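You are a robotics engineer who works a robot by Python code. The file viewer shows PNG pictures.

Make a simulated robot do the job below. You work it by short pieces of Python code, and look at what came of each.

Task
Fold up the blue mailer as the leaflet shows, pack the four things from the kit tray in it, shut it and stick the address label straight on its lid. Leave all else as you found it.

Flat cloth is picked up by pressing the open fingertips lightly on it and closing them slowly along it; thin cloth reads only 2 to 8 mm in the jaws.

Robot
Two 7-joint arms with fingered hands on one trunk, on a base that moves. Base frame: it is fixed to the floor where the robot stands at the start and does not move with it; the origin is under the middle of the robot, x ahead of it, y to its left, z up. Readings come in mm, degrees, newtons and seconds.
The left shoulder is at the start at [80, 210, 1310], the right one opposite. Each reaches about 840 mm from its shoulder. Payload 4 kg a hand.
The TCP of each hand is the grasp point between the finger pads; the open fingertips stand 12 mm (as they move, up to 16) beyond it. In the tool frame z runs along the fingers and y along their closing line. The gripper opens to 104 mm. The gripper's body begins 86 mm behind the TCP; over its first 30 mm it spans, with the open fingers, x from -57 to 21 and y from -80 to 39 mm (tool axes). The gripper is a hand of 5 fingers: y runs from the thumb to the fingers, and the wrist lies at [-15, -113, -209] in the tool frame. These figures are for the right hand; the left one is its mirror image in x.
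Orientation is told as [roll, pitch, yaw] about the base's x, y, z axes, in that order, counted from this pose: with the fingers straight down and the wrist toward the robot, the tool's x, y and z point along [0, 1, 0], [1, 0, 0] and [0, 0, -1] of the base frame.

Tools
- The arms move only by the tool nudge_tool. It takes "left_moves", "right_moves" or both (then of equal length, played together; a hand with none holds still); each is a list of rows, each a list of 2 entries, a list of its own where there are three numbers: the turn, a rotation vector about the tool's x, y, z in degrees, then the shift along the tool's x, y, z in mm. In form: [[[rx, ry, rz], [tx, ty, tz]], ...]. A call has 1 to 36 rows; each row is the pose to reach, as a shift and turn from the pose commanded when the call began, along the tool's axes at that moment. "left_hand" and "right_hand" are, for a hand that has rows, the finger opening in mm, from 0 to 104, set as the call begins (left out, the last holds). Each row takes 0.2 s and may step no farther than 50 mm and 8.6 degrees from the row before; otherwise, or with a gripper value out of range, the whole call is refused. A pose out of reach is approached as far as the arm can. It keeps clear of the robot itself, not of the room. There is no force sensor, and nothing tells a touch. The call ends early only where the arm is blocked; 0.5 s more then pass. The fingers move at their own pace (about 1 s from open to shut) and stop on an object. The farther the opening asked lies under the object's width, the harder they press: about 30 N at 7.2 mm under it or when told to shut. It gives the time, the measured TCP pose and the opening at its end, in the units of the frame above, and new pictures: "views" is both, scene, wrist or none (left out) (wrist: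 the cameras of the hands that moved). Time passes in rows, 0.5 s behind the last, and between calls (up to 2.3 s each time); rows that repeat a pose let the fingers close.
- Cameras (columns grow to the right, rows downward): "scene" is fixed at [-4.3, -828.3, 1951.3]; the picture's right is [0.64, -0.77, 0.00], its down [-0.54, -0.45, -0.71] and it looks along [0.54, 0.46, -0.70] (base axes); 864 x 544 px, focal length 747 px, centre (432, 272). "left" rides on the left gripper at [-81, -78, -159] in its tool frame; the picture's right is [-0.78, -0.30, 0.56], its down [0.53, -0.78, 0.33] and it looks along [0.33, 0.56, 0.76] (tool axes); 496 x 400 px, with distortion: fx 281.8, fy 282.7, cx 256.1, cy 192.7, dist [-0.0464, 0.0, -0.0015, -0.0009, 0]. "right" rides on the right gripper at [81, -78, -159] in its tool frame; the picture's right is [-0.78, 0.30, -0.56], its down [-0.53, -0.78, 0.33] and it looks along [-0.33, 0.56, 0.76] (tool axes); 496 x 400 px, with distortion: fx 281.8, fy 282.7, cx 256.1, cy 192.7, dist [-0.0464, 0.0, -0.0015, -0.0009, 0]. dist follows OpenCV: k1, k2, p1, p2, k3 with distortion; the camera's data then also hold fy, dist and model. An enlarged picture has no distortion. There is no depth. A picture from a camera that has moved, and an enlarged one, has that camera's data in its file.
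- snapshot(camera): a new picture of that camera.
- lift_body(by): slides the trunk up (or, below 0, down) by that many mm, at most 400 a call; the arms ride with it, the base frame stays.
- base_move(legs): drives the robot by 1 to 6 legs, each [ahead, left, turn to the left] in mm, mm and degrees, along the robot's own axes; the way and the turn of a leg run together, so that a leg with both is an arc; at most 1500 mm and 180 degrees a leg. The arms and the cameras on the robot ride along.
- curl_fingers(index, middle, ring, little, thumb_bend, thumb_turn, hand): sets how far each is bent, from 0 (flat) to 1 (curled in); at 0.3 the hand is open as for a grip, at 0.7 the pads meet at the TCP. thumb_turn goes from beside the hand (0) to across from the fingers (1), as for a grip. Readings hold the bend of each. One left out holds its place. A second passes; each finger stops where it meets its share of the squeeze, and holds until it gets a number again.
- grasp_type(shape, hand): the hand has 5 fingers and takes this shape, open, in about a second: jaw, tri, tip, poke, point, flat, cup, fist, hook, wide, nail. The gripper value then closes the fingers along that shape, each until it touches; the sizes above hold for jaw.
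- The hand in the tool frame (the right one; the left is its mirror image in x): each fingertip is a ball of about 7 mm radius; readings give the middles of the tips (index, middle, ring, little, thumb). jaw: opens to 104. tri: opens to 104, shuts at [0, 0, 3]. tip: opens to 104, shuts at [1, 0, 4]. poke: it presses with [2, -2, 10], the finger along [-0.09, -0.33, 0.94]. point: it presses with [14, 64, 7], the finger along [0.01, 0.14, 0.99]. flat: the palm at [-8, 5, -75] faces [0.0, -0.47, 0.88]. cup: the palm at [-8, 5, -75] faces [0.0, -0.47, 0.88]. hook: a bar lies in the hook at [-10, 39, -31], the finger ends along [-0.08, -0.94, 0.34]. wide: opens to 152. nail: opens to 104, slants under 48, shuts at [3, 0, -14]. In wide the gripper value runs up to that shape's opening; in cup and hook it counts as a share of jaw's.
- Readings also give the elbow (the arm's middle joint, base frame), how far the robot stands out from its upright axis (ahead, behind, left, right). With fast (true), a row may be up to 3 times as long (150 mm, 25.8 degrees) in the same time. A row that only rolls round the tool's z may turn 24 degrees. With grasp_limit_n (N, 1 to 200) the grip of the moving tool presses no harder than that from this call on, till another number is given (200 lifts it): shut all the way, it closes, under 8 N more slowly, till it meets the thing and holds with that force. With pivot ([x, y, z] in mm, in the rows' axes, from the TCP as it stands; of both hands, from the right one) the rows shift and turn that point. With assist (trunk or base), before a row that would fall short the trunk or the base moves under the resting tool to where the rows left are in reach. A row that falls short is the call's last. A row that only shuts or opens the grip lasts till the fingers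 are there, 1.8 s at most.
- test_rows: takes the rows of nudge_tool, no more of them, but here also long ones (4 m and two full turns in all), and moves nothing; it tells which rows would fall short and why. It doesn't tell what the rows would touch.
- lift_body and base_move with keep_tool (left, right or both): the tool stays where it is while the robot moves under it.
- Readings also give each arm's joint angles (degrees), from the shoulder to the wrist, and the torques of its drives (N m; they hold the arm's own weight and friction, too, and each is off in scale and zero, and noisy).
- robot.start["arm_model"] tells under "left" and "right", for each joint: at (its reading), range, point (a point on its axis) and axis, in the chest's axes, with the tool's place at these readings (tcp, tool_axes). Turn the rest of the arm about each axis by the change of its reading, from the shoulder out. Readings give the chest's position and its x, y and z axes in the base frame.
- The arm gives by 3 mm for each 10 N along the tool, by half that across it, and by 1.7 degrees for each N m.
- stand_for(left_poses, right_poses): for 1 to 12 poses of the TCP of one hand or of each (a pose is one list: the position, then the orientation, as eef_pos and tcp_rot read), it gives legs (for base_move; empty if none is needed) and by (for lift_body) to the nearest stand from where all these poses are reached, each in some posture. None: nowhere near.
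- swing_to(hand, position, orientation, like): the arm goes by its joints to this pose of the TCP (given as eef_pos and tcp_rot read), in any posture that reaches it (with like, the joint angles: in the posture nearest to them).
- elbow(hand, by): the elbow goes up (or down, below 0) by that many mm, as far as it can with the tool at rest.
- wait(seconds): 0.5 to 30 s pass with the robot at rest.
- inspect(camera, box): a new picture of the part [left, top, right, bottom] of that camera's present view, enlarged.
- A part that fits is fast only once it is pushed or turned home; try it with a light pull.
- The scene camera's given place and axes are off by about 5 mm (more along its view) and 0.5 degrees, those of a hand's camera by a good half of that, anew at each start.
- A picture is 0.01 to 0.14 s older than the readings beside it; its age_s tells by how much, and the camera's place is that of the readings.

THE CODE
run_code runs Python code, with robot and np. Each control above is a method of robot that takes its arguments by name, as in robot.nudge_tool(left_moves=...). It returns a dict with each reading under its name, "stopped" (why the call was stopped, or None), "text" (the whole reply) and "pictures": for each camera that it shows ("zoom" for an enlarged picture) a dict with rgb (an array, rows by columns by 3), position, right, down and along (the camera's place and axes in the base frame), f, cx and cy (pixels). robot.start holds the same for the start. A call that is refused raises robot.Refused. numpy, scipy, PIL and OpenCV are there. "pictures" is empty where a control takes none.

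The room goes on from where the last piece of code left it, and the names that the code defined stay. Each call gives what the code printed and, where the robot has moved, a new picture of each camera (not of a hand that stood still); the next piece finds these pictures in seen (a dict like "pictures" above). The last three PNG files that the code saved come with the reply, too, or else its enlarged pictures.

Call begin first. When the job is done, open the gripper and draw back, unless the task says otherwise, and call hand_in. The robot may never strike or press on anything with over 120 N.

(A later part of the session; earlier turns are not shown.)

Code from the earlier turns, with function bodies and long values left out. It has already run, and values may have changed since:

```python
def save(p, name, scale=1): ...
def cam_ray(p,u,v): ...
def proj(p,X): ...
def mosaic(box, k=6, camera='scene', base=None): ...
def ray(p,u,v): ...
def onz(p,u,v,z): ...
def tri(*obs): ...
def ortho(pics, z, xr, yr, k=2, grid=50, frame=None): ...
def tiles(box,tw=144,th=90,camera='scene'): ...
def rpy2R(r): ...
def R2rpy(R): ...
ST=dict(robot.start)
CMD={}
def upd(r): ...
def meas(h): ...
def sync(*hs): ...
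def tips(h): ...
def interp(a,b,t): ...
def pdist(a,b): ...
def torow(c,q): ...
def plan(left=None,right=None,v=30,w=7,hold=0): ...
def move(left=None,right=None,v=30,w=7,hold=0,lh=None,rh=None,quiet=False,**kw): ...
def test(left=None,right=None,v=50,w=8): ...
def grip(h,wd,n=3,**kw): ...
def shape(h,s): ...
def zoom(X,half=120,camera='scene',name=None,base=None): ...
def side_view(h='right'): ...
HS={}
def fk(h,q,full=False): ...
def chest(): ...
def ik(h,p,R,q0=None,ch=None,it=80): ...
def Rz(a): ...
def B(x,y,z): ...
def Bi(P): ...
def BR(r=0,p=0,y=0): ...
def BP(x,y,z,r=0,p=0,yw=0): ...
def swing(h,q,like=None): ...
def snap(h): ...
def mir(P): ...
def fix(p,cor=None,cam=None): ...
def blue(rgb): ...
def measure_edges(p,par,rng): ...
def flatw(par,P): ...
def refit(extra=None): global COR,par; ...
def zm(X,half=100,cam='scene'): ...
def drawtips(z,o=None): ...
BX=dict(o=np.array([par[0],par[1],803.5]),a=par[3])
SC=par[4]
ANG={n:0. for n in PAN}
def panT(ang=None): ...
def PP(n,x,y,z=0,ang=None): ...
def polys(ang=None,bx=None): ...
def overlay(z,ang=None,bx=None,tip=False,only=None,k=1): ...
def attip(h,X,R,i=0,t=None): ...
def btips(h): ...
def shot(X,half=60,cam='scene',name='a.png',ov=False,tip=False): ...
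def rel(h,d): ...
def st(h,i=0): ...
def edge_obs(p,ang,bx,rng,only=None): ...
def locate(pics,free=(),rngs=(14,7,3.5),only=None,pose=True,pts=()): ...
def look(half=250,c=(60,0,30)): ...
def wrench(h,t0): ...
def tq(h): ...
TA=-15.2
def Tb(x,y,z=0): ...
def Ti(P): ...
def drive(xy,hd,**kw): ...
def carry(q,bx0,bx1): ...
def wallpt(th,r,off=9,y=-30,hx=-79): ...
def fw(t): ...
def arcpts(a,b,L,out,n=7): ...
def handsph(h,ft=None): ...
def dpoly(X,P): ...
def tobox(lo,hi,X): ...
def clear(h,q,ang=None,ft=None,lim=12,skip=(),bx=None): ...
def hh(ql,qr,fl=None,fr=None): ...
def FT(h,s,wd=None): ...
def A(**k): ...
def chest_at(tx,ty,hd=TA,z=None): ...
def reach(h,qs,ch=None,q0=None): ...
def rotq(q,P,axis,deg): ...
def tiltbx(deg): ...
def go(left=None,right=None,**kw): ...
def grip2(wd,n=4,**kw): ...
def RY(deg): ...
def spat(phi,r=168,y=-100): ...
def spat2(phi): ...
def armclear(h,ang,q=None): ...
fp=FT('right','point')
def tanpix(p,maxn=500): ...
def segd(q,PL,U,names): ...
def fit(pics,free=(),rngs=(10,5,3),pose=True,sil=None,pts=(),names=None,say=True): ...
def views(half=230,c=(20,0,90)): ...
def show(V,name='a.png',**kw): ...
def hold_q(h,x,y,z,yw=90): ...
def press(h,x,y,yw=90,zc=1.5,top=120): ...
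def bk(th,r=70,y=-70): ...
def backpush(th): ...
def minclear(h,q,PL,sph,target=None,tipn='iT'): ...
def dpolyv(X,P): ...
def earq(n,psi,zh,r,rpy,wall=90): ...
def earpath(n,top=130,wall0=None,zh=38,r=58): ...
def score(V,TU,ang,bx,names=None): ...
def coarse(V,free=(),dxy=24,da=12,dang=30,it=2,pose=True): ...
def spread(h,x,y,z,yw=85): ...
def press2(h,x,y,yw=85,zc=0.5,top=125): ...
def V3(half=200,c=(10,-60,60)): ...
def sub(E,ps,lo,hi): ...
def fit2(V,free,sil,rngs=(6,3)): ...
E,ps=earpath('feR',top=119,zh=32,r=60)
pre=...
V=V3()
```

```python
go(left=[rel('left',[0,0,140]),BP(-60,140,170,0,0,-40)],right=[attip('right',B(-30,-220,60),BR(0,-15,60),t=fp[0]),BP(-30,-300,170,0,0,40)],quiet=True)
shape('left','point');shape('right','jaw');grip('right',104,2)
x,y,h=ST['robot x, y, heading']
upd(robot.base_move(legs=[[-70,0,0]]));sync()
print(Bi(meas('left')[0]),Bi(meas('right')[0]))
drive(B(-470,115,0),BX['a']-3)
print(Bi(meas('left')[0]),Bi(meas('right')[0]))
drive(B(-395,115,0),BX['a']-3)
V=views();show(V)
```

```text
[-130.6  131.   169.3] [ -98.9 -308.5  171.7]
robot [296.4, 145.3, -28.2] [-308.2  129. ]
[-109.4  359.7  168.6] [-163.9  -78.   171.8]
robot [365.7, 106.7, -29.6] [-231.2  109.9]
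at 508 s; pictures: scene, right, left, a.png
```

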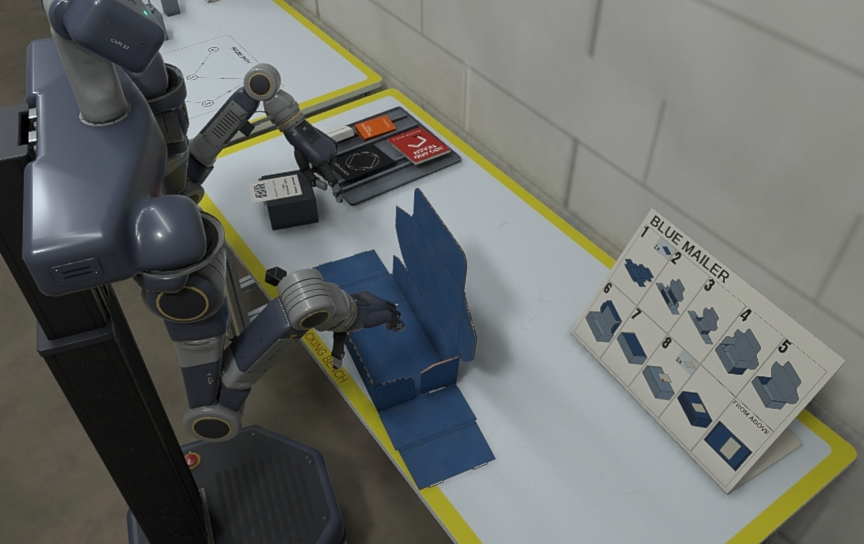

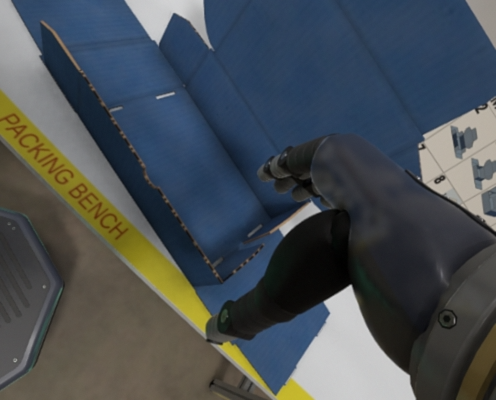

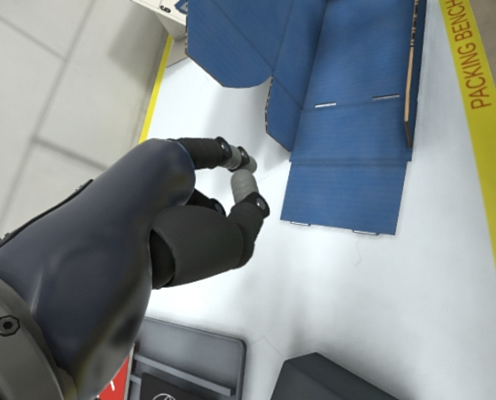

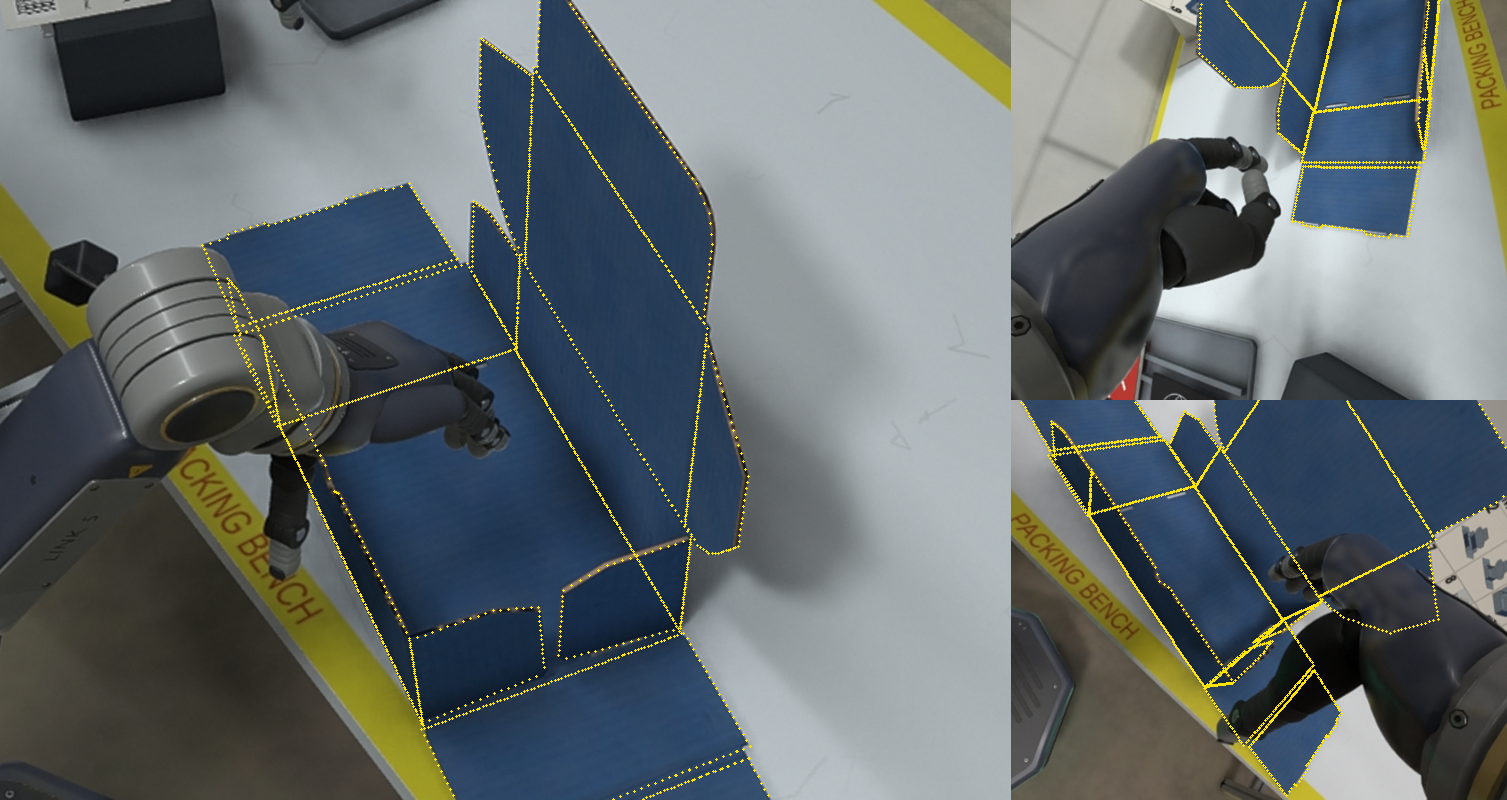

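```python
fit2(V,['back','beR','front','feR'],['siL','siR','soR','soL'])
fpl=FT('left','point')
press2('right',-24,-32,80)
E,ps=earpath('beL',top=117,zh=32,r=60)
pre=[attip('left',B(100,260,90),BR(0,-15,-80),t=fpl[0]),attip('left',B(108,215,38),BR(0,-15,-98),t=fpl[0])]
print([clear('left',q,lim=15) for q in pre])
go(left=pre+[E[0][0]],v=20,quiet=True)
go(left=sub(E,ps,0,130),v=7,w=5,quiet=True)
ANG.update(beL=120);V=V3(c=(10,60,60));fit(V,['back','beL'],pose=False,sil=['tuck'],rngs=(8,4))
go(left=sub(E,ps,55,115)[::-1],v=10,w=7,quiet=True)
ANG.update(beL=88);V=V3(c=(10,60,60));coarse(V,['beL','back'],pose=False,dang=15);fit2(V,['back','beL','front'],['siL','siR','soR','soL']);show(V)
```

```text
n [15, 16, 23] med 0.50 box [ 670.1 -171.2  803.5] -26.4 moved [ 0.5 -0.5] -0.2 {}
sil [17, 0, 4] tan [300, 123, 187] med 0.33 moved [-0.  0.] -0.0 {'back': 86.9, 'beR': 94.2, 'front': 87.2, 'feR': 91.4}
{}
right press [-1.7 -1.9 21.7] [-18.4  25.8   8.5  -3.1  23.2   8.1 -33.7 -92.1   6.2]
[{}, {}]
sil [13, 0, 0] tan [300, 300, 299] med 0.36 moved [-0. -0.] 0.1 {'back': 89.8, 'beL': 116.8}
n [14, 7, 10] med 0.18 box [ 670.3 -169.9  803.5] -26.1 moved [-0.4  1.3] 0.1 {}
sil [13, 0, 0] tan [300, 300, 297] med 0.26 moved [0. 0.] -0.1 {'back': 87.1, 'beL': 88.0, 'front': 87.0}
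at 531 s; pictures: scene, right, left, a.png
```

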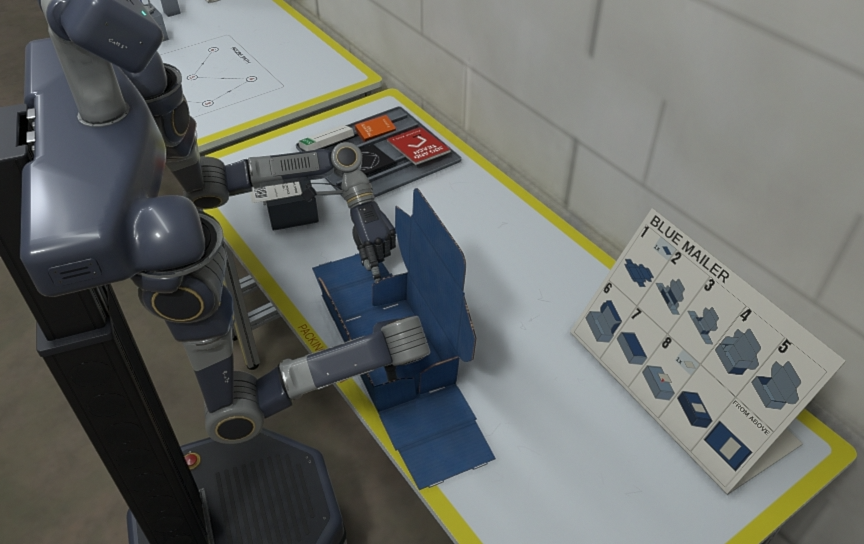

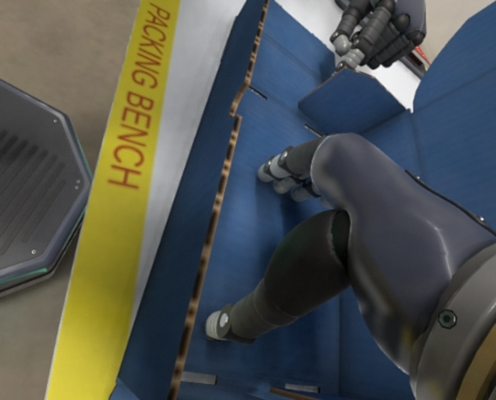

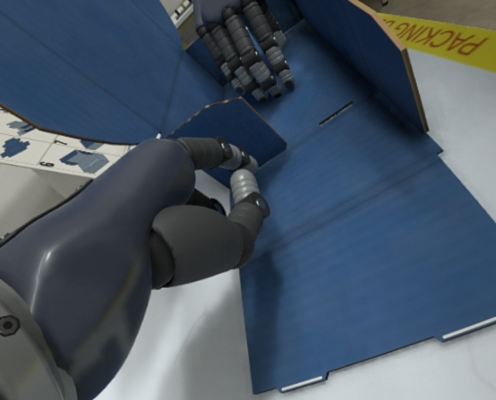

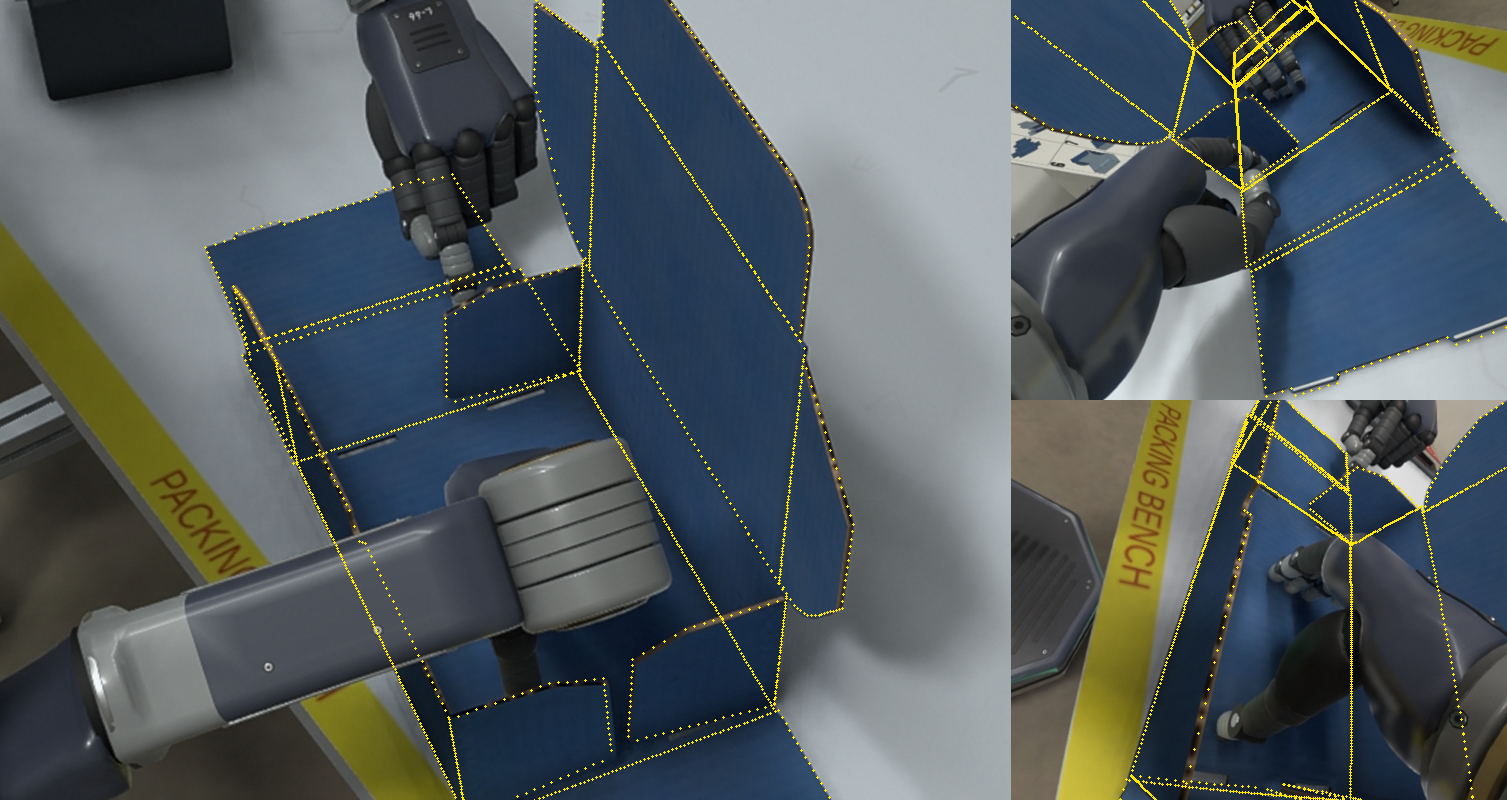

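```python
E,ps=earpath('feL',top=115,zh=32,r=60)
pre=[attip('left',B(30,235,60),BR(0,-15,-75),t=fpl[0]),attip('left',B(-20,240,135),BR(0,-10,-65),t=fpl[0]),attip('left',B(-110,215,125),BR(0,-8,-55),t=fpl[0]),attip('left',B(-112,200,50),BR(0,-15,-50),t=fpl[0])]
print([clear('left',q,lim=15) for q in pre])
go(left=pre+[E[0][0]],v=20,quiet=True)
go(left=sub(E,ps,0,130),v=7,w=5,quiet=True)
ANG.update(feL=120);V=V3(c=(10,60,60));fit(V,['front','feL'],pose=False,sil=['tuck'],rngs=(8,4))
go(left=sub(E,ps,55,112)[::-1],v=10,w=7,quiet=True)
go(left=BP(-10,230,150,0,0,-70),quiet=True)
ANG.update(feL=88);V=V3(c=(10,40,60));coarse(V,['feL','front'],pose=False,dang=15);fit2(V,['back','beL','feL','front','feR','beR'],['siL','siR','soR','soL']);show(V)
```

```text
[{}, {}, {}, {}]
sil [14, 0, 0] tan [300, 106, 300] med 0.30 moved [0. 0.] -0.0 {'front': 89.6, 'feL': 115.3}
n [21, 19, 8] med 0.68 box [ 670.1 -171.1  803.5] -26.2 moved [ 0.3 -1.2] 0.0 {}
sil [11, 4, 0] tan [300, 15, 300] med 0.27 moved [-0.  0.] -0.0 {'back': 87.2, 'beL': 88.0, 'feL': 81.7, 'front': 87.9, 'feR': 93.3, 'beR': 94.9}
at 553 s; pictures: scene, left, a.png
```

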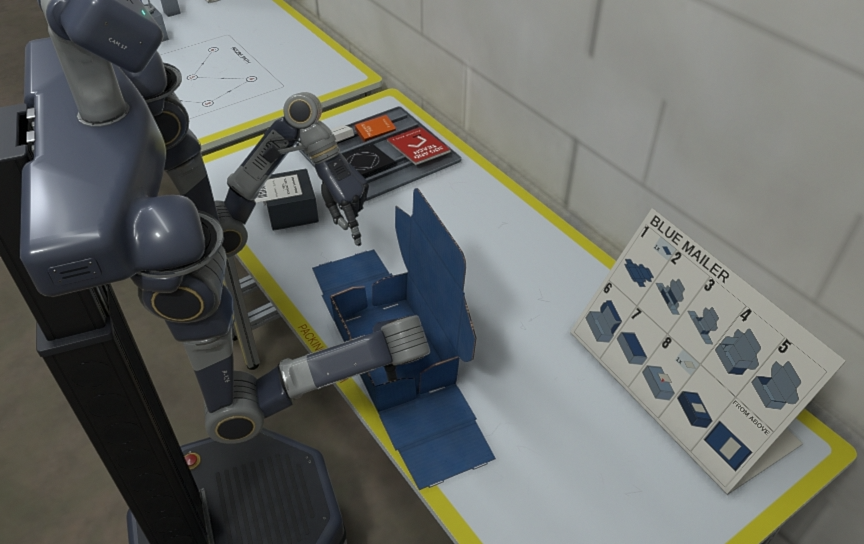

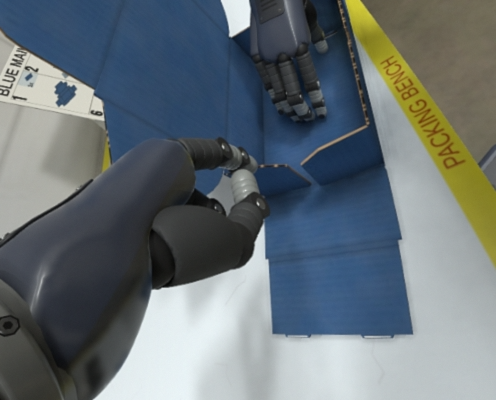

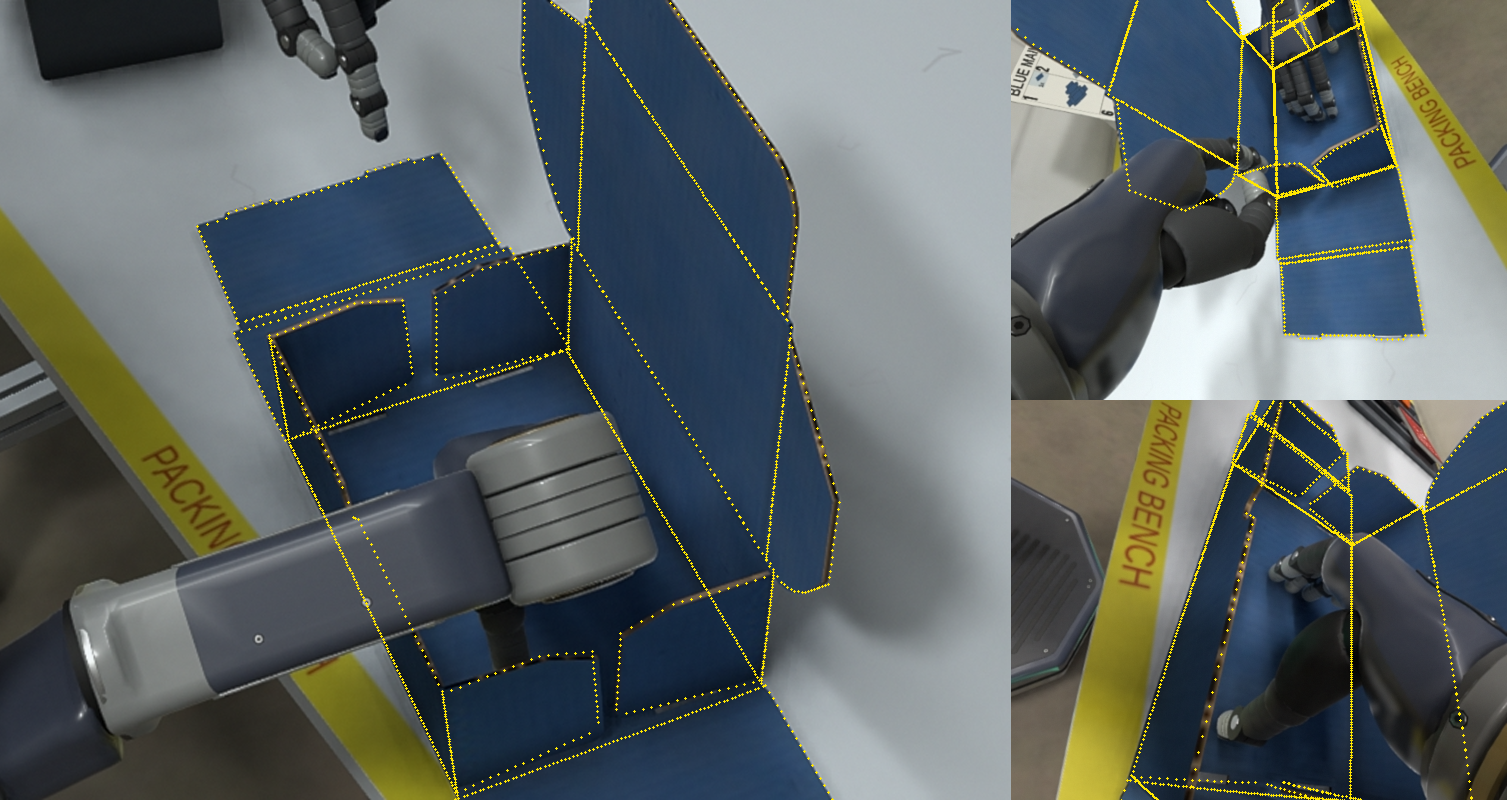

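```python
E,ps=earpath('feL',top=122,zh=32,r=60,wall0=88)
go(left=[attip('left',B(-45,190,70),BR(0,-15,-60),t=fpl[0])]+sub(E,ps,55,65),v=20,quiet=True)
go(left=sub(E,ps,70,130),v=7,w=5,quiet=True)
go(left=sub(E,ps,55,115)[::-1],v=10,w=7,quiet=True)
go(left=BP(-10,260,150,0,0,-70),quiet=True)
go(right=[rel('right',[0,0,130]),BP(-60,-120,170,0,0,40)],quiet=True)
ANG.update(feL=88);V=V3(c=(10,40,60));fit2(V,['back','beL','feL','front','feR','beR'],['siL','siR','soR','soL']);show(V)
ffl=FT('left','flat')
def pitchbx(d):
    o,R=rotq((BX['o'],Rz(BX['a'])),B(80,0,0),Rz(BX['a'])@[0,1,0],d);return dict(o=o,a=BX['a'],tilt=Rz(BX['a']).T@R)
for yw in(-45,-60):
    q=attip('left',B(-38,240,21),BR(0,-25,yw),t=ffl[1])
    print(yw,clear('left',q,ft=ffl,bx=pitchbx(24),lim=20),reach('left',q),hh(q,BP(-79,80,56),ffl,FT('right','tri',0)))
print(reach('right',[BP(-80,70,56),rotq(BP(-80,70,56),B(80,0,0),Rz(BX['a'])@[0,1,0],24)]))
```

```text
n [17, 19, 24] med 0.43 box [ 669.6 -170.7  803.5] -26.3 moved [-0.6  0.1] -0.1 {}
sil [11, 4, 4] tan [300, 7, 252] med 0.27 moved [-0.  0.] -0.0 {'back': 87.1, 'beL': 88.0, 'feL': 86.5, 'front': 86.3, 'feR': 93.3, 'beR': 92.9}
-45 {'siL': ('l', 12), 'table': ('t', 9), 'disp': ('palm', 20)} [(0.0, 34, 97)] ('iT', 'iT', 131)
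-60 {'siL': ('l', 5), 'table': ('t', 9), 'disp': ('flange', -16)} [(0.0, 29, 89)] ('iT', 'iT', 138)
[(0.0, 27, 119), (0.0, 16, 107)]
at 569 s; pictures: scene, right, left, a.png
```

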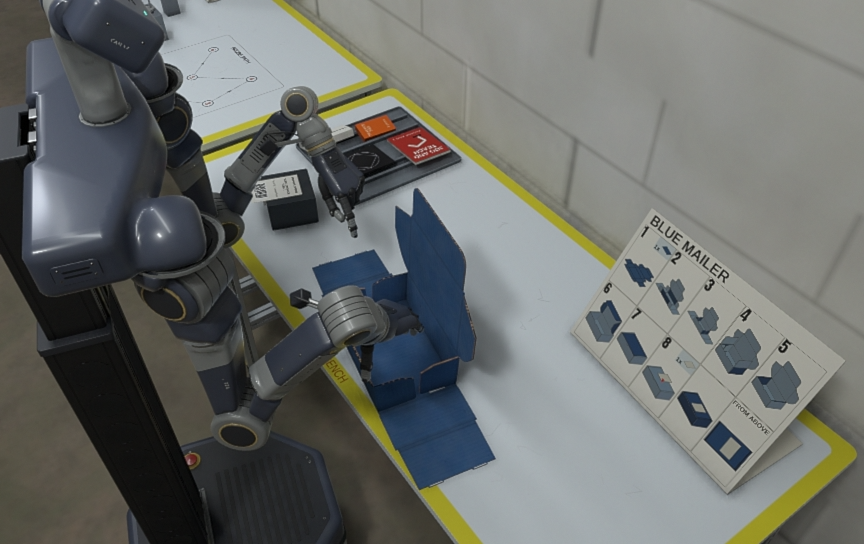

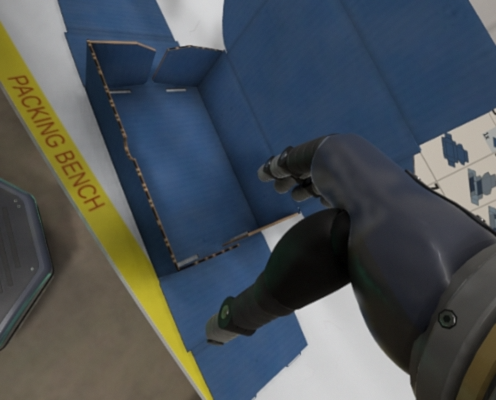

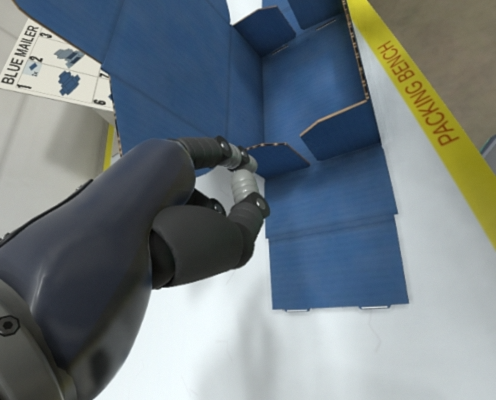

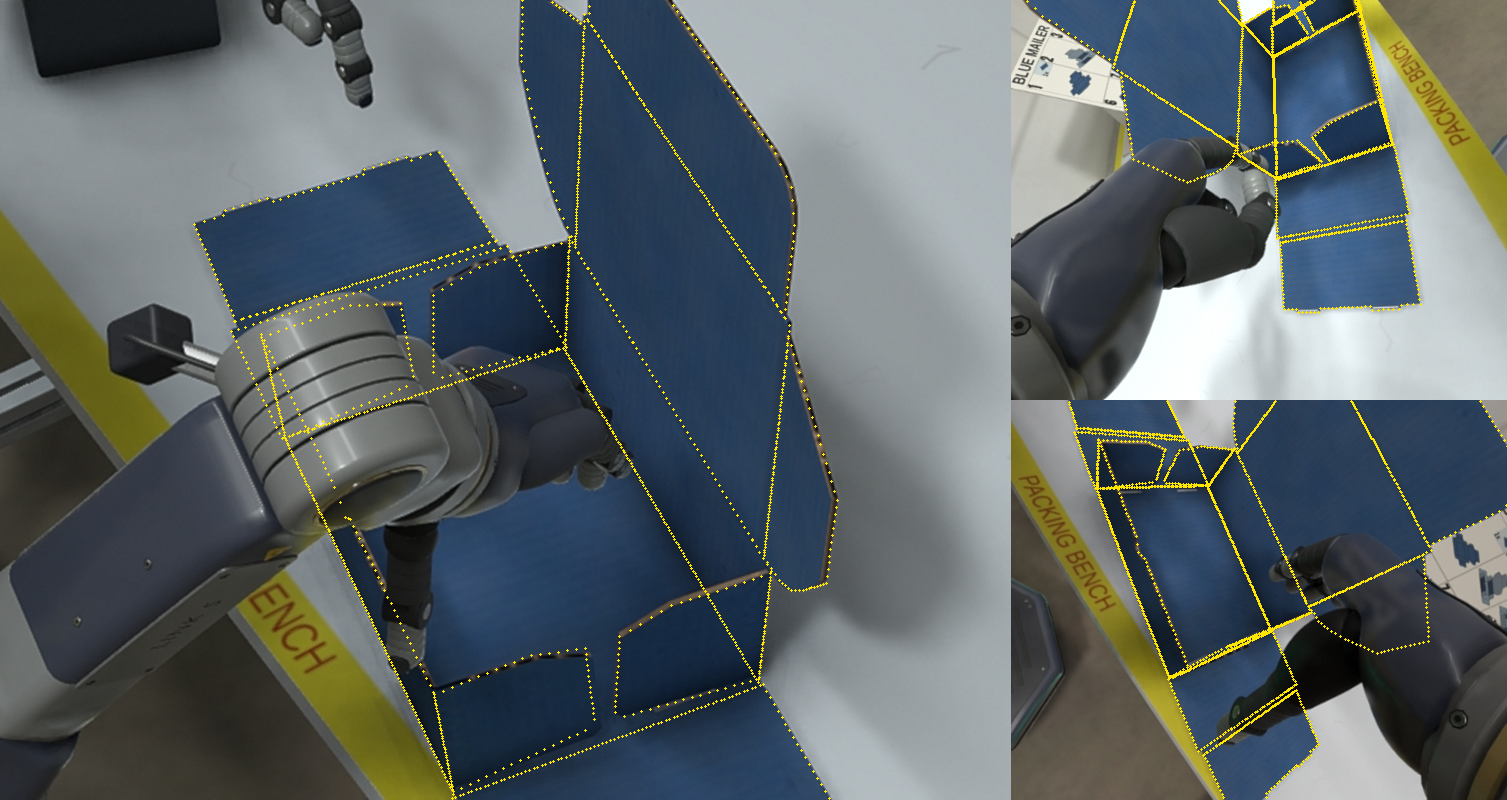

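```python
def regrip_move(b1,n=3):
    shape('left','tri');shape('right','tri');grip2(45,3)
    go(left=BP(-80,94,135,-16),right=BP(-80,-94,135,16),quiet=True)
    V=views();locate(V,only=[k for k in('siL','siR','soL','soR') if abs(ANG['so'+k[-1]])<1] or None,rngs=(7,4,3))
    xw=PP('front',-137,0)[0]
    print(hh(BP(xw,92,58,-16),BP(xw,-92,58,16)),clear('left',BP(xw,92,58,-16),lim=8),clear('right',BP(xw,-92,58,16),lim=8))
    go(left=BP(xw,92,60,-16),right=BP(xw,-92,60,16),v=15,quiet=True)
    grip2(0,5,grasp_limit_n=10)
    b0=dict(BX);bs=[dict(o=b0['o']+(b1['o']-b0['o'])*t,a=b0['a']+(b1['a']-b0['a'])*t) for t in np.linspace(0,1,n+1)[1:]]
    ql,qr=CMD['left'],CMD['right']
    go(left=[carry(ql,b0,b) for b in bs],right=[carry(qr,b0,b) for b in bs],v=6,w=2,quiet=True)
    BX.update(b1);grip2(45,3,grasp_limit_n=200)
    move(left=rel('left',[0,0,75]),right=rel('right',[0,0,75]),quiet=True)
go(left=BP(-60,300,190,0,0,-20),right=BP(-80,-90,190,0,0,15),quiet=True)
upd(robot.base_move(legs=[[-130,0,0]]));sync()
drive(Tb(-390,-90),TA)
print(Bi(meas('left')[0]),Bi(meas('right')[0]))
go(left=BP(-100,160,170,-10),right=BP(-100,-160,170,10),quiet=True)
shape('left','tri');shape('right','tri');grip2(45,3)
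xw=PP('front',-137,0)[0]
print(hh(BP(xw,92,58,-16),BP(xw,-92,58,16)),clear('left',BP(xw,92,58,-16),lim=8),clear('right',BP(xw,-92,58,16),lim=8))
for y,ro in((88,22),(84,10),(80,25)): print(y,ro,hh(BP(xw,y,60,-ro),BP(xw,-y,60,ro)),clear('left',BP(xw,y,60,-ro),lim=12))
```

```text
robot [161.2, -51.3, -15.2] [-387.1  -96.2]
[-228.9  146.3  190.3] [-153.  -238.8  188.7]
('cam', 'cam', 63) {'front': ('r', 3), 'feL': ('r', -2)} {'front': ('r', 3), 'feR': ('r', 0)}
88 22 ('cam', 'cam', 94) {'front': ('r', 2), 'feL': ('r', -4)}
84 10 ('cam', 'cam', 8) {'front': ('r', 4), 'feL': ('r', 3)}
80 25 ('cam', 'cam', 98) {'front': ('r', -3), 'feL': ('r', -6)}
at 581 s; pictures: scene, right, left
```

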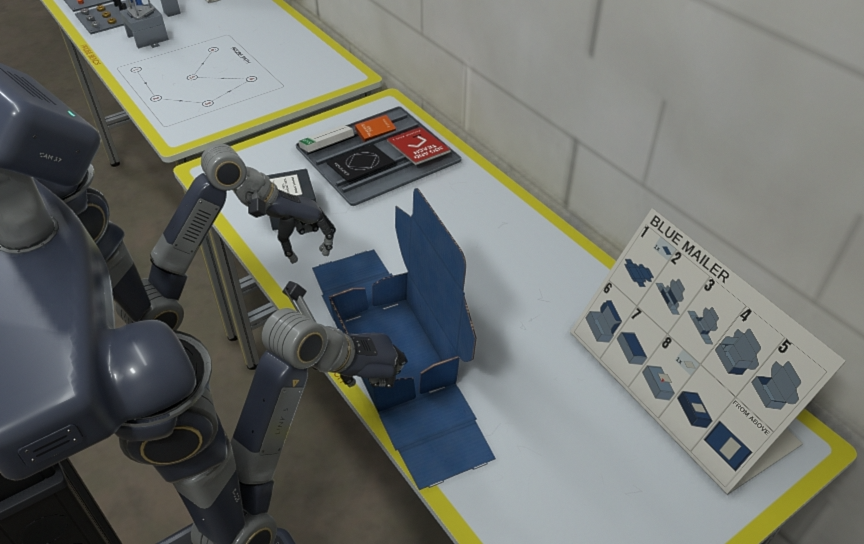

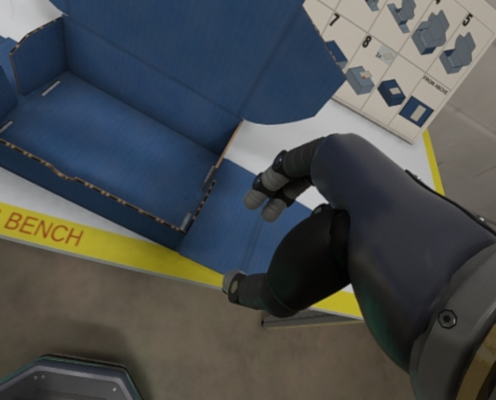

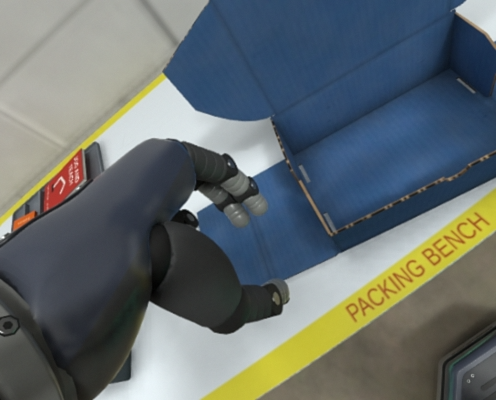

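```python
def regrip_move(b1,n=3,sil=None):
    if ST['left_shape']!='tri': shape('left','tri')
    if ST['right_shape']!='tri': shape('right','tri')
    grip2(45,3)
    go(left=BP(-80,92,135,-12),right=BP(-80,-92,135,12),quiet=True)
    V=views();locate(V,only=sil,rngs=(7,4,3))
    xw=PP('front',-146,0)[0];ql,qr=BP(xw,87,67,-12),BP(xw,-87,67,12)
    print(hh(ql,qr),clear('left',ql,lim=8),clear('right',qr,lim=8))
    go(left=ql,right=qr,v=15,quiet=True)
    grip2(0,5,grasp_limit_n=10)
    b0=dict(BX);bs=[dict(o=b0['o']+(b1['o']-b0['o'])*t,a=b0['a']+(b1['a']-b0['a'])*t) for t in np.linspace(0,1,n+1)[1:]]
    go(left=[carry(ql,b0,b) for b in bs],right=[carry(qr,b0,b) for b in bs],v=6,w=2,quiet=True)
    BX.update(b1);grip2(45,3,grasp_limit_n=200)
    move(left=rel('left',[0,0,70]),right=rel('right',[0,0,70]),quiet=True)
SIDE=['siL','siR','soL','soR']
regrip_move(dict(o=Tb(92,-110,1),a=TA+14),sil=SIDE)
go(left=BP(-80,220,180,0,0,-20),right=BP(-80,-200,180,0,0,20),quiet=True)
V=views();fit2(V,['back','beL','feL','front','feR','beR'],SIDE);show(V);print(Ti(polys()['siL'][1]),Ti(BX['o']))
```

```text
n [13, 7, 6] med 0.27 box [ 669.8 -170.9  803.5] -26.2 moved [ 0.3 -0. ] 0.0 {}
('cam', 'cam', 27) {'feL': ('r', 8)} {'feR': ('r', 8)}
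n [19, 9, 17] med 0.64 box [ 618.4 -192.7  803.5] -2.0 moved [-1.4 -2.4] -0.8 {}
sil [17, 0, 1] tan [227, 42, 300] med 0.27 moved [-0.  0.] -0.0 {'back': 87.4, 'beL': 88.0, 'feL': 87.8, 'front': 86.1, 'feR': 93.3, 'beR': 92.0}
[-47.5 157.2   1. ] [  91.2 -112.7    1. ]
at 598 s; pictures: scene, right, left, a.png
```

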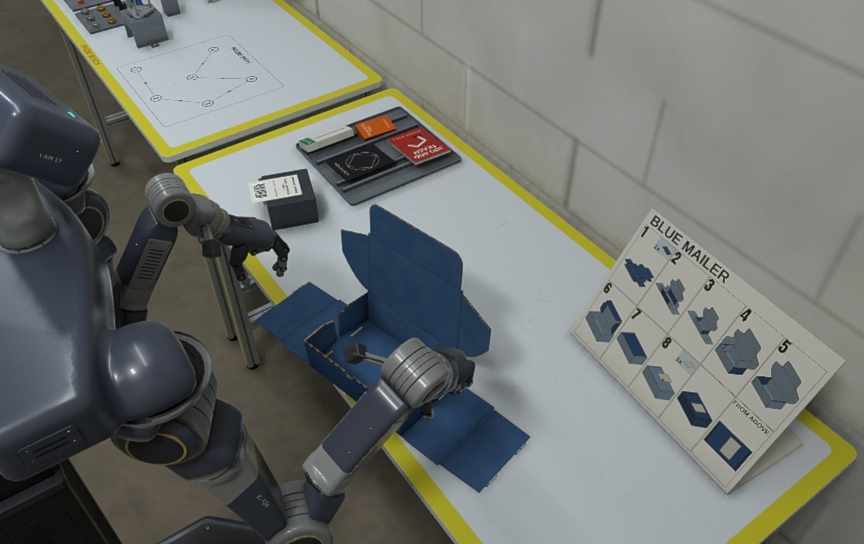

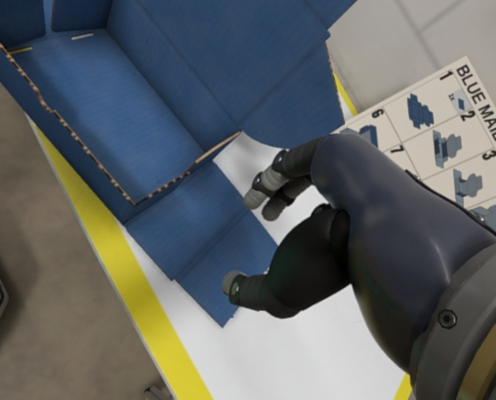

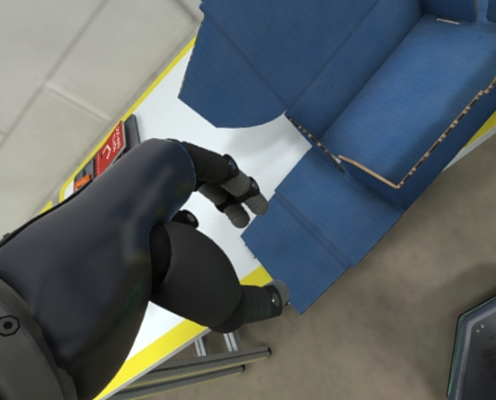

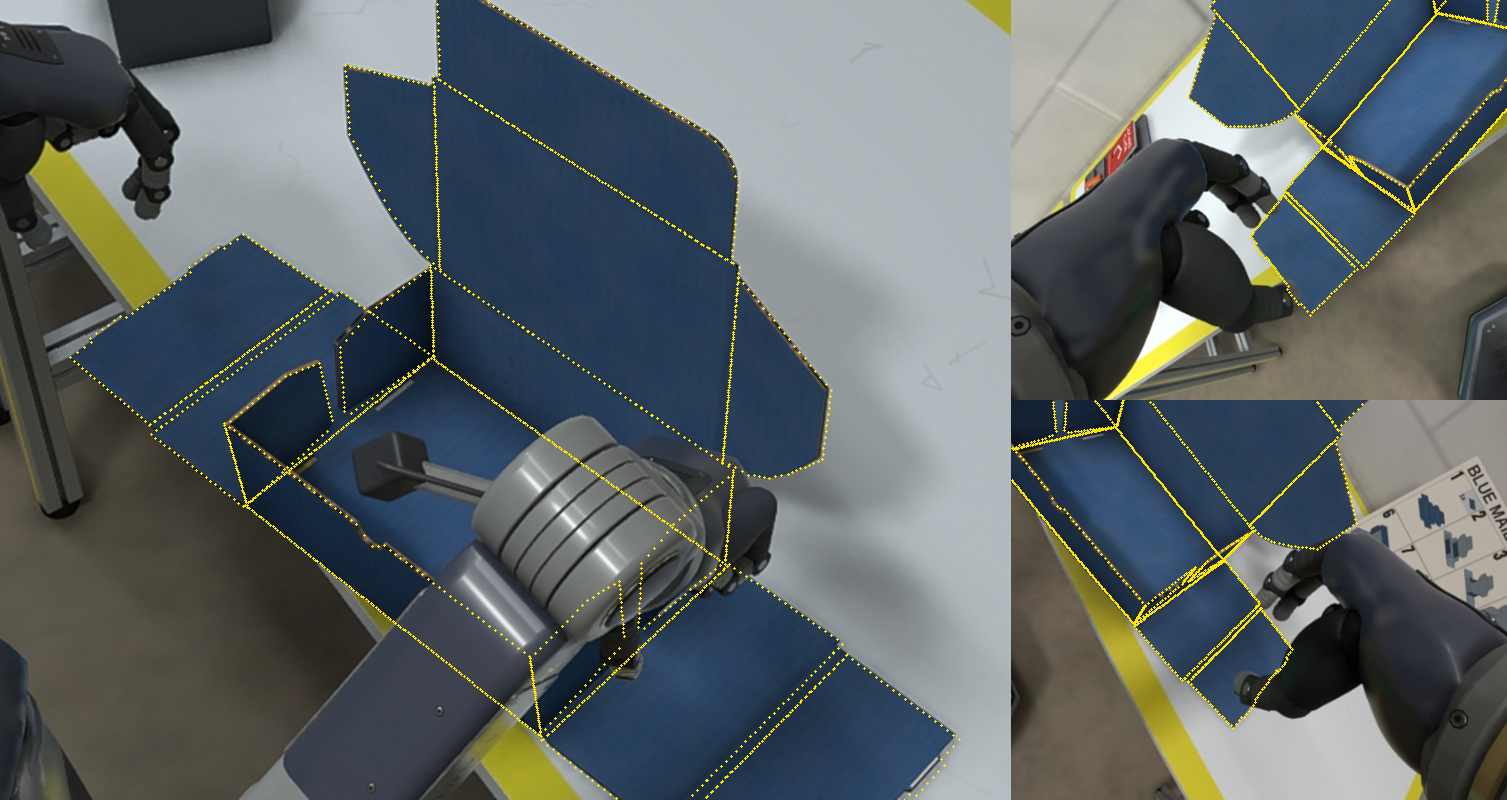

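```python
ANG['beL']=85
def sideA(n,al,psi): return A(**{'so'+n:al,'st'+n:psi/2,'si'+n:psi/2})
def sidept(n,al,psi,x,yf,off=8.):
    s=1 if n=='L' else -1;a=sideA(n,al,psi);pn=('so' if yf<206 else 'st' if yf<212.5 else 'si')+n
    return B(*PP(pn,x/SC,s*yf,-off,a))
def stage1(n):
    h='left' if n=='L' else 'right';s=1 if n=='L' else -1;t=FT(h,'point')[0];o=[]
    for al,psi,x,yf,off,p,yw in [(0,0,-95,262,24,-35,25),(0,0,-66,262,24,-35,25),(0,0,-62,262,10,-35,25),(10,0,-60,258,9,-35,28),(20,0,-56,248,9,-34,38),(30,0,-50,232,9,-32,50),(40,0,-44,215,9,-30,62),(50,0,-38,202,8,-28,72),(60,0,-32,197,8,-26,78),(70,0,-28,195,8,-25,82),(80,0,-25,195,8,-25,85),(89,0,-22,195,8,-25,86),
        (90,2,-22,225,8,-28,86),(90,10,-22,268,8,-30,86),(90,30,-22,270,8,-27,86),(90,50,-22,270,8,-22,86),(90,70,-22,270,8,-14,86),(90,90,-22,270,8,-6,86),(88,108,-22,270,8,0,86)]:
        o.append((attip(h,sidept(n,al,psi,x,yf,off),BR(0,p,-s*yw),t=t),sideA(n,al,psi)))
    return o
def jawft(h,w):
    f=np.array([[np.interp(w,[0,40,104],[a,b,c]) for a,b,c in zip(r0,r1,r2)] for r0,r1,r2 in zip(np.array([[6,7,4],[-11,7,4],[-27,8,0],[-42,10,-12],[0,-8,3.]]),HS[('jaw',40)],HS[('jaw',104)])])
    if h=='left': f[:,0]*=-1
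    return f
def stage2(n,al,psi,rf,zt,x=-18,back=0):
    h='left' if n=='L' else 'right';s=1 if n=='L' else -1
    F=Bi(sidept(n,al,psi,x,212.5+rf,8+back));T=Bi(sidept(n,al,psi,x,122+zt,8.5+back));d=F-T;L=np.linalg.norm(d)
    R=BR(0,-np.degrees(np.arctan2(d[2],-s*d[1])),-s*90)
    return (B(*(F+T)/2)-R@[0,0,3.5],R),L-15,sideA(n,al,psi)
S2=[(58,40,55,62),(70,50,55,62),(80,60,55,62),(90,72,55,62),(90,88,55,62),(90,104,55,62),(90,120,54,60),(90,135,51,57),(90,150,48,53),(90,162,45,49),(90,172,42,46),(90,180,40,44)]
QHR=BP(-22,-48,8,0,0,85);fH=jawft('right',90)
c=B(-490,110,0);c[2]=1240;ch=(c,Rz(BX['a']-4))
spl=handsph('left',fpl)
for (q,a),r in zip(stage1('L'),reach('left',[q for q,a in stage1('L')],ch)): print(int(a['soL']),int(a['stL']*2),clear('left',q,a,fpl,lim=6),r,hh(q,QHR,fpl,fH)[2])
for k in S2:
    q,w,a=stage2('L',*k);print(k,round(w),round(R2rpy(Rz(-BX['a'])@q[1])[1]),clear('left',q,a,jawft('left',w),lim=6),clear('right',QHR,a,fH,lim=12,skip=('floor','table')),reach('left',q,ch),hh(q,QHR,jawft('left',w),fH))
print(reach('right',QHR,ch))
```

```text
0 0 {} (0.0, 37, 87) 254
0 0 {'siL': ('i', -2)} (0.0, 42, 85) 248
0 0 {'siL': ('i', -9)} (0.0, 41, 88) 246
10 0 {'siL': ('i', -9)} (0.0, 42, 93) 238
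20 0 {'siL': ('i', -9)} (0.0, 48, 94) 223
30 0 {'siL': ('i', -7)} (0.0, 38, 92) 201
40 0 {'soL': ('iT', 5), 'stL': ('iT', 1), 'siL': ('i', -9)} (0.0, 26, 86) 178
50 0 {'soL': ('iT', 0), 'stL': ('i', -4), 'siL': ('i', -5)} (0.0, 22, 80) 158
60 0 {'soL': ('i', -1), 'stL': ('i', -2), 'siL': ('i', -2)} (0.0, 24, 77) 144
70 0 {'soL': ('i', 0), 'stL': ('i', 0), 'siL': ('i', 1)} (0.0, 31, 74) 133
80 0 {'soL': ('iT', 0), 'stL': ('i', 2), 'siL': ('i', 3)} (0.0, 36, 72) 121
89 0 {'feL': ('iT', 1), 'soL': ('iT', 0), 'stL': ('i', 4), 'siL': ('i', 5)} (0.0, 38, 71) 111
90 2 {'siL': ('iT', 0)} (0.0, 37, 73) 118
90 10 {'siL': ('iT', 0)} (0.0, 37, 78) 129
90 30 {'siL': ('iT', 0)} (0.0, 40, 80) 111
90 50 {'siL': ('iT', 0)} (0.0, 43, 82) 90
90 70 {'siL': ('iT', 0)} (0.0, 45, 83) 69
90 90 {'siL': ('iT', 0)} (0.0, 46, 83) 53
88 108 {'siL': ('iT', 0)} (0.0, 45, 82) 47
(58, 40, 55, 62) 71 -86 {'soL': ('tT', 1), 'siL': ('iT', -1), 'table': ('wrist', -44)} {'feR': ('t', -1)} [(88.5, 1, 3)] ('tT', 'm', 137)
(70, 50, 55, 62) 70 -75 {'soL': ('tT', 1), 'siL': ('iT', -1), 'table': ('wrist', -7)} {'feR': ('t', -1)} [(0.0, 11, 33)] ('tT', 'm', 127)
(80, 60, 55, 62) 69 -58 {'soL': ('tT', 1), 'siL': ('iT', -1)} {'feR': ('t', -1)} [(0.0, 23, 54)] ('mT', 'm', 100)
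(90, 72, 55, 62) 66 -40 {'feL': ('tT', 0), 'soL': ('tT', 1), 'siL': ('iT', -1)} {'feR': ('t', -1)} [(0.0, 30, 68)] ('mT', 'm', 67)
(90, 88, 55, 62) 62 -28 {'feL': ('tT', 0), 'soL': ('tT', 1), 'siL': ('iT', -1)} {'feR': ('t', -1)} [(0.0, 32, 74)] ('mT', 'm', 54)
(90, 104, 55, 62) 57 -17 {'feL': ('tT', 0), 'soL': ('tT', 1), 'siL': ('iT', -1)} {'feR': ('t', -1)} [(0.0, 33, 77)] ('m', 'm', 45)
(90, 120, 54, 60) 51 -6 {'feL': ('tT', 0), 'soL': ('tT', 1), 'siL': ('iT', -1)} {'feR': ('t', -1)} [(0.0, 32, 78)] ('m', 'm', 38)
(90, 135, 51, 57) 41 1 {'feL': ('tT', 0), 'soL': ('tT', 1), 'siL': ('iT', -2)} {'feR': ('t', -1)} [(0.0, 31, 78)] ('m', 'm', 37)
(90, 150, 48, 53) 31 6 {'feL': ('tT', 0), 'soL': ('tT', 1), 'siL': ('iT', -1)} {'feR': ('t', -1)} [(0.0, 30, 77)] ('m', 'm', 40)
(90, 162, 45, 49) 22 7 {'feL': ('tT', 0), 'soL': ('tT', 1), 'siL': ('iT', -1)} {'feR': ('t', -1)} [(0.0, 30, 77)] ('m', 'm', 46)
(90, 172, 42, 46) 14 4 {'feL': ('tT', 0), 'soL': ('tT', 1), 'siL': ('iT', -1)} {'feR': ('t', -1)} [(0.0, 30, 77)] ('m', 'm', 54)
(90, 180, 40, 44) 8 0 {'feL': ('tT', 0), 'soL': ('tT', 1), 'siL': ('iT', -1)} {'feR': ('t', -1)} [(0.0, 31, 77)] ('m', 'm', 61)
[(0.0, 24, 69)]
at 598 s; pictures: none, as the robot has not moved
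```

```python
drive(B(-485,110,0),BX['a']-5)
shape('right','jaw');shape('left','point');grip('right',86,3)
V=views();locate(V,only=SIDE,rngs=(7,4,3))
press2('right',-22,-42,85)
P1=stage1('L')
go(left=[attip('left',B(-110,270,120),BR(0,-25,-25),t=fpl[0]),P1[0][0]],v=25,quiet=True)
go(left=[q for q,a in P1[1:8]],v=7,w=4)
ANG.update(sideA('L',50,8));V=V3(200,(0,100,50));show(V)
```

```text
robot [136.3, -61.3, -6.9] [-408.5 -112.3]
n [20, 10, 17] med 0.38 box [ 618.5 -192.1  803.5] -1.9 moved [0.1 0.6] 0.0 {}
{'feR': ('t', 7)}
right press [-2.8 -0.2 19.2] [-23.8  10.7   4.7  -9.    8.    6.2 -27.8 -91.8   5. ]
left at [585.2  48.5 829.4] err [ 1.5  2.4 -1.4] rot err 0.3 grip 96.1 q [  6.   8.  25.  82.  62. -97. -93.]
at 619 s; pictures: scene, right, left, a.png
```

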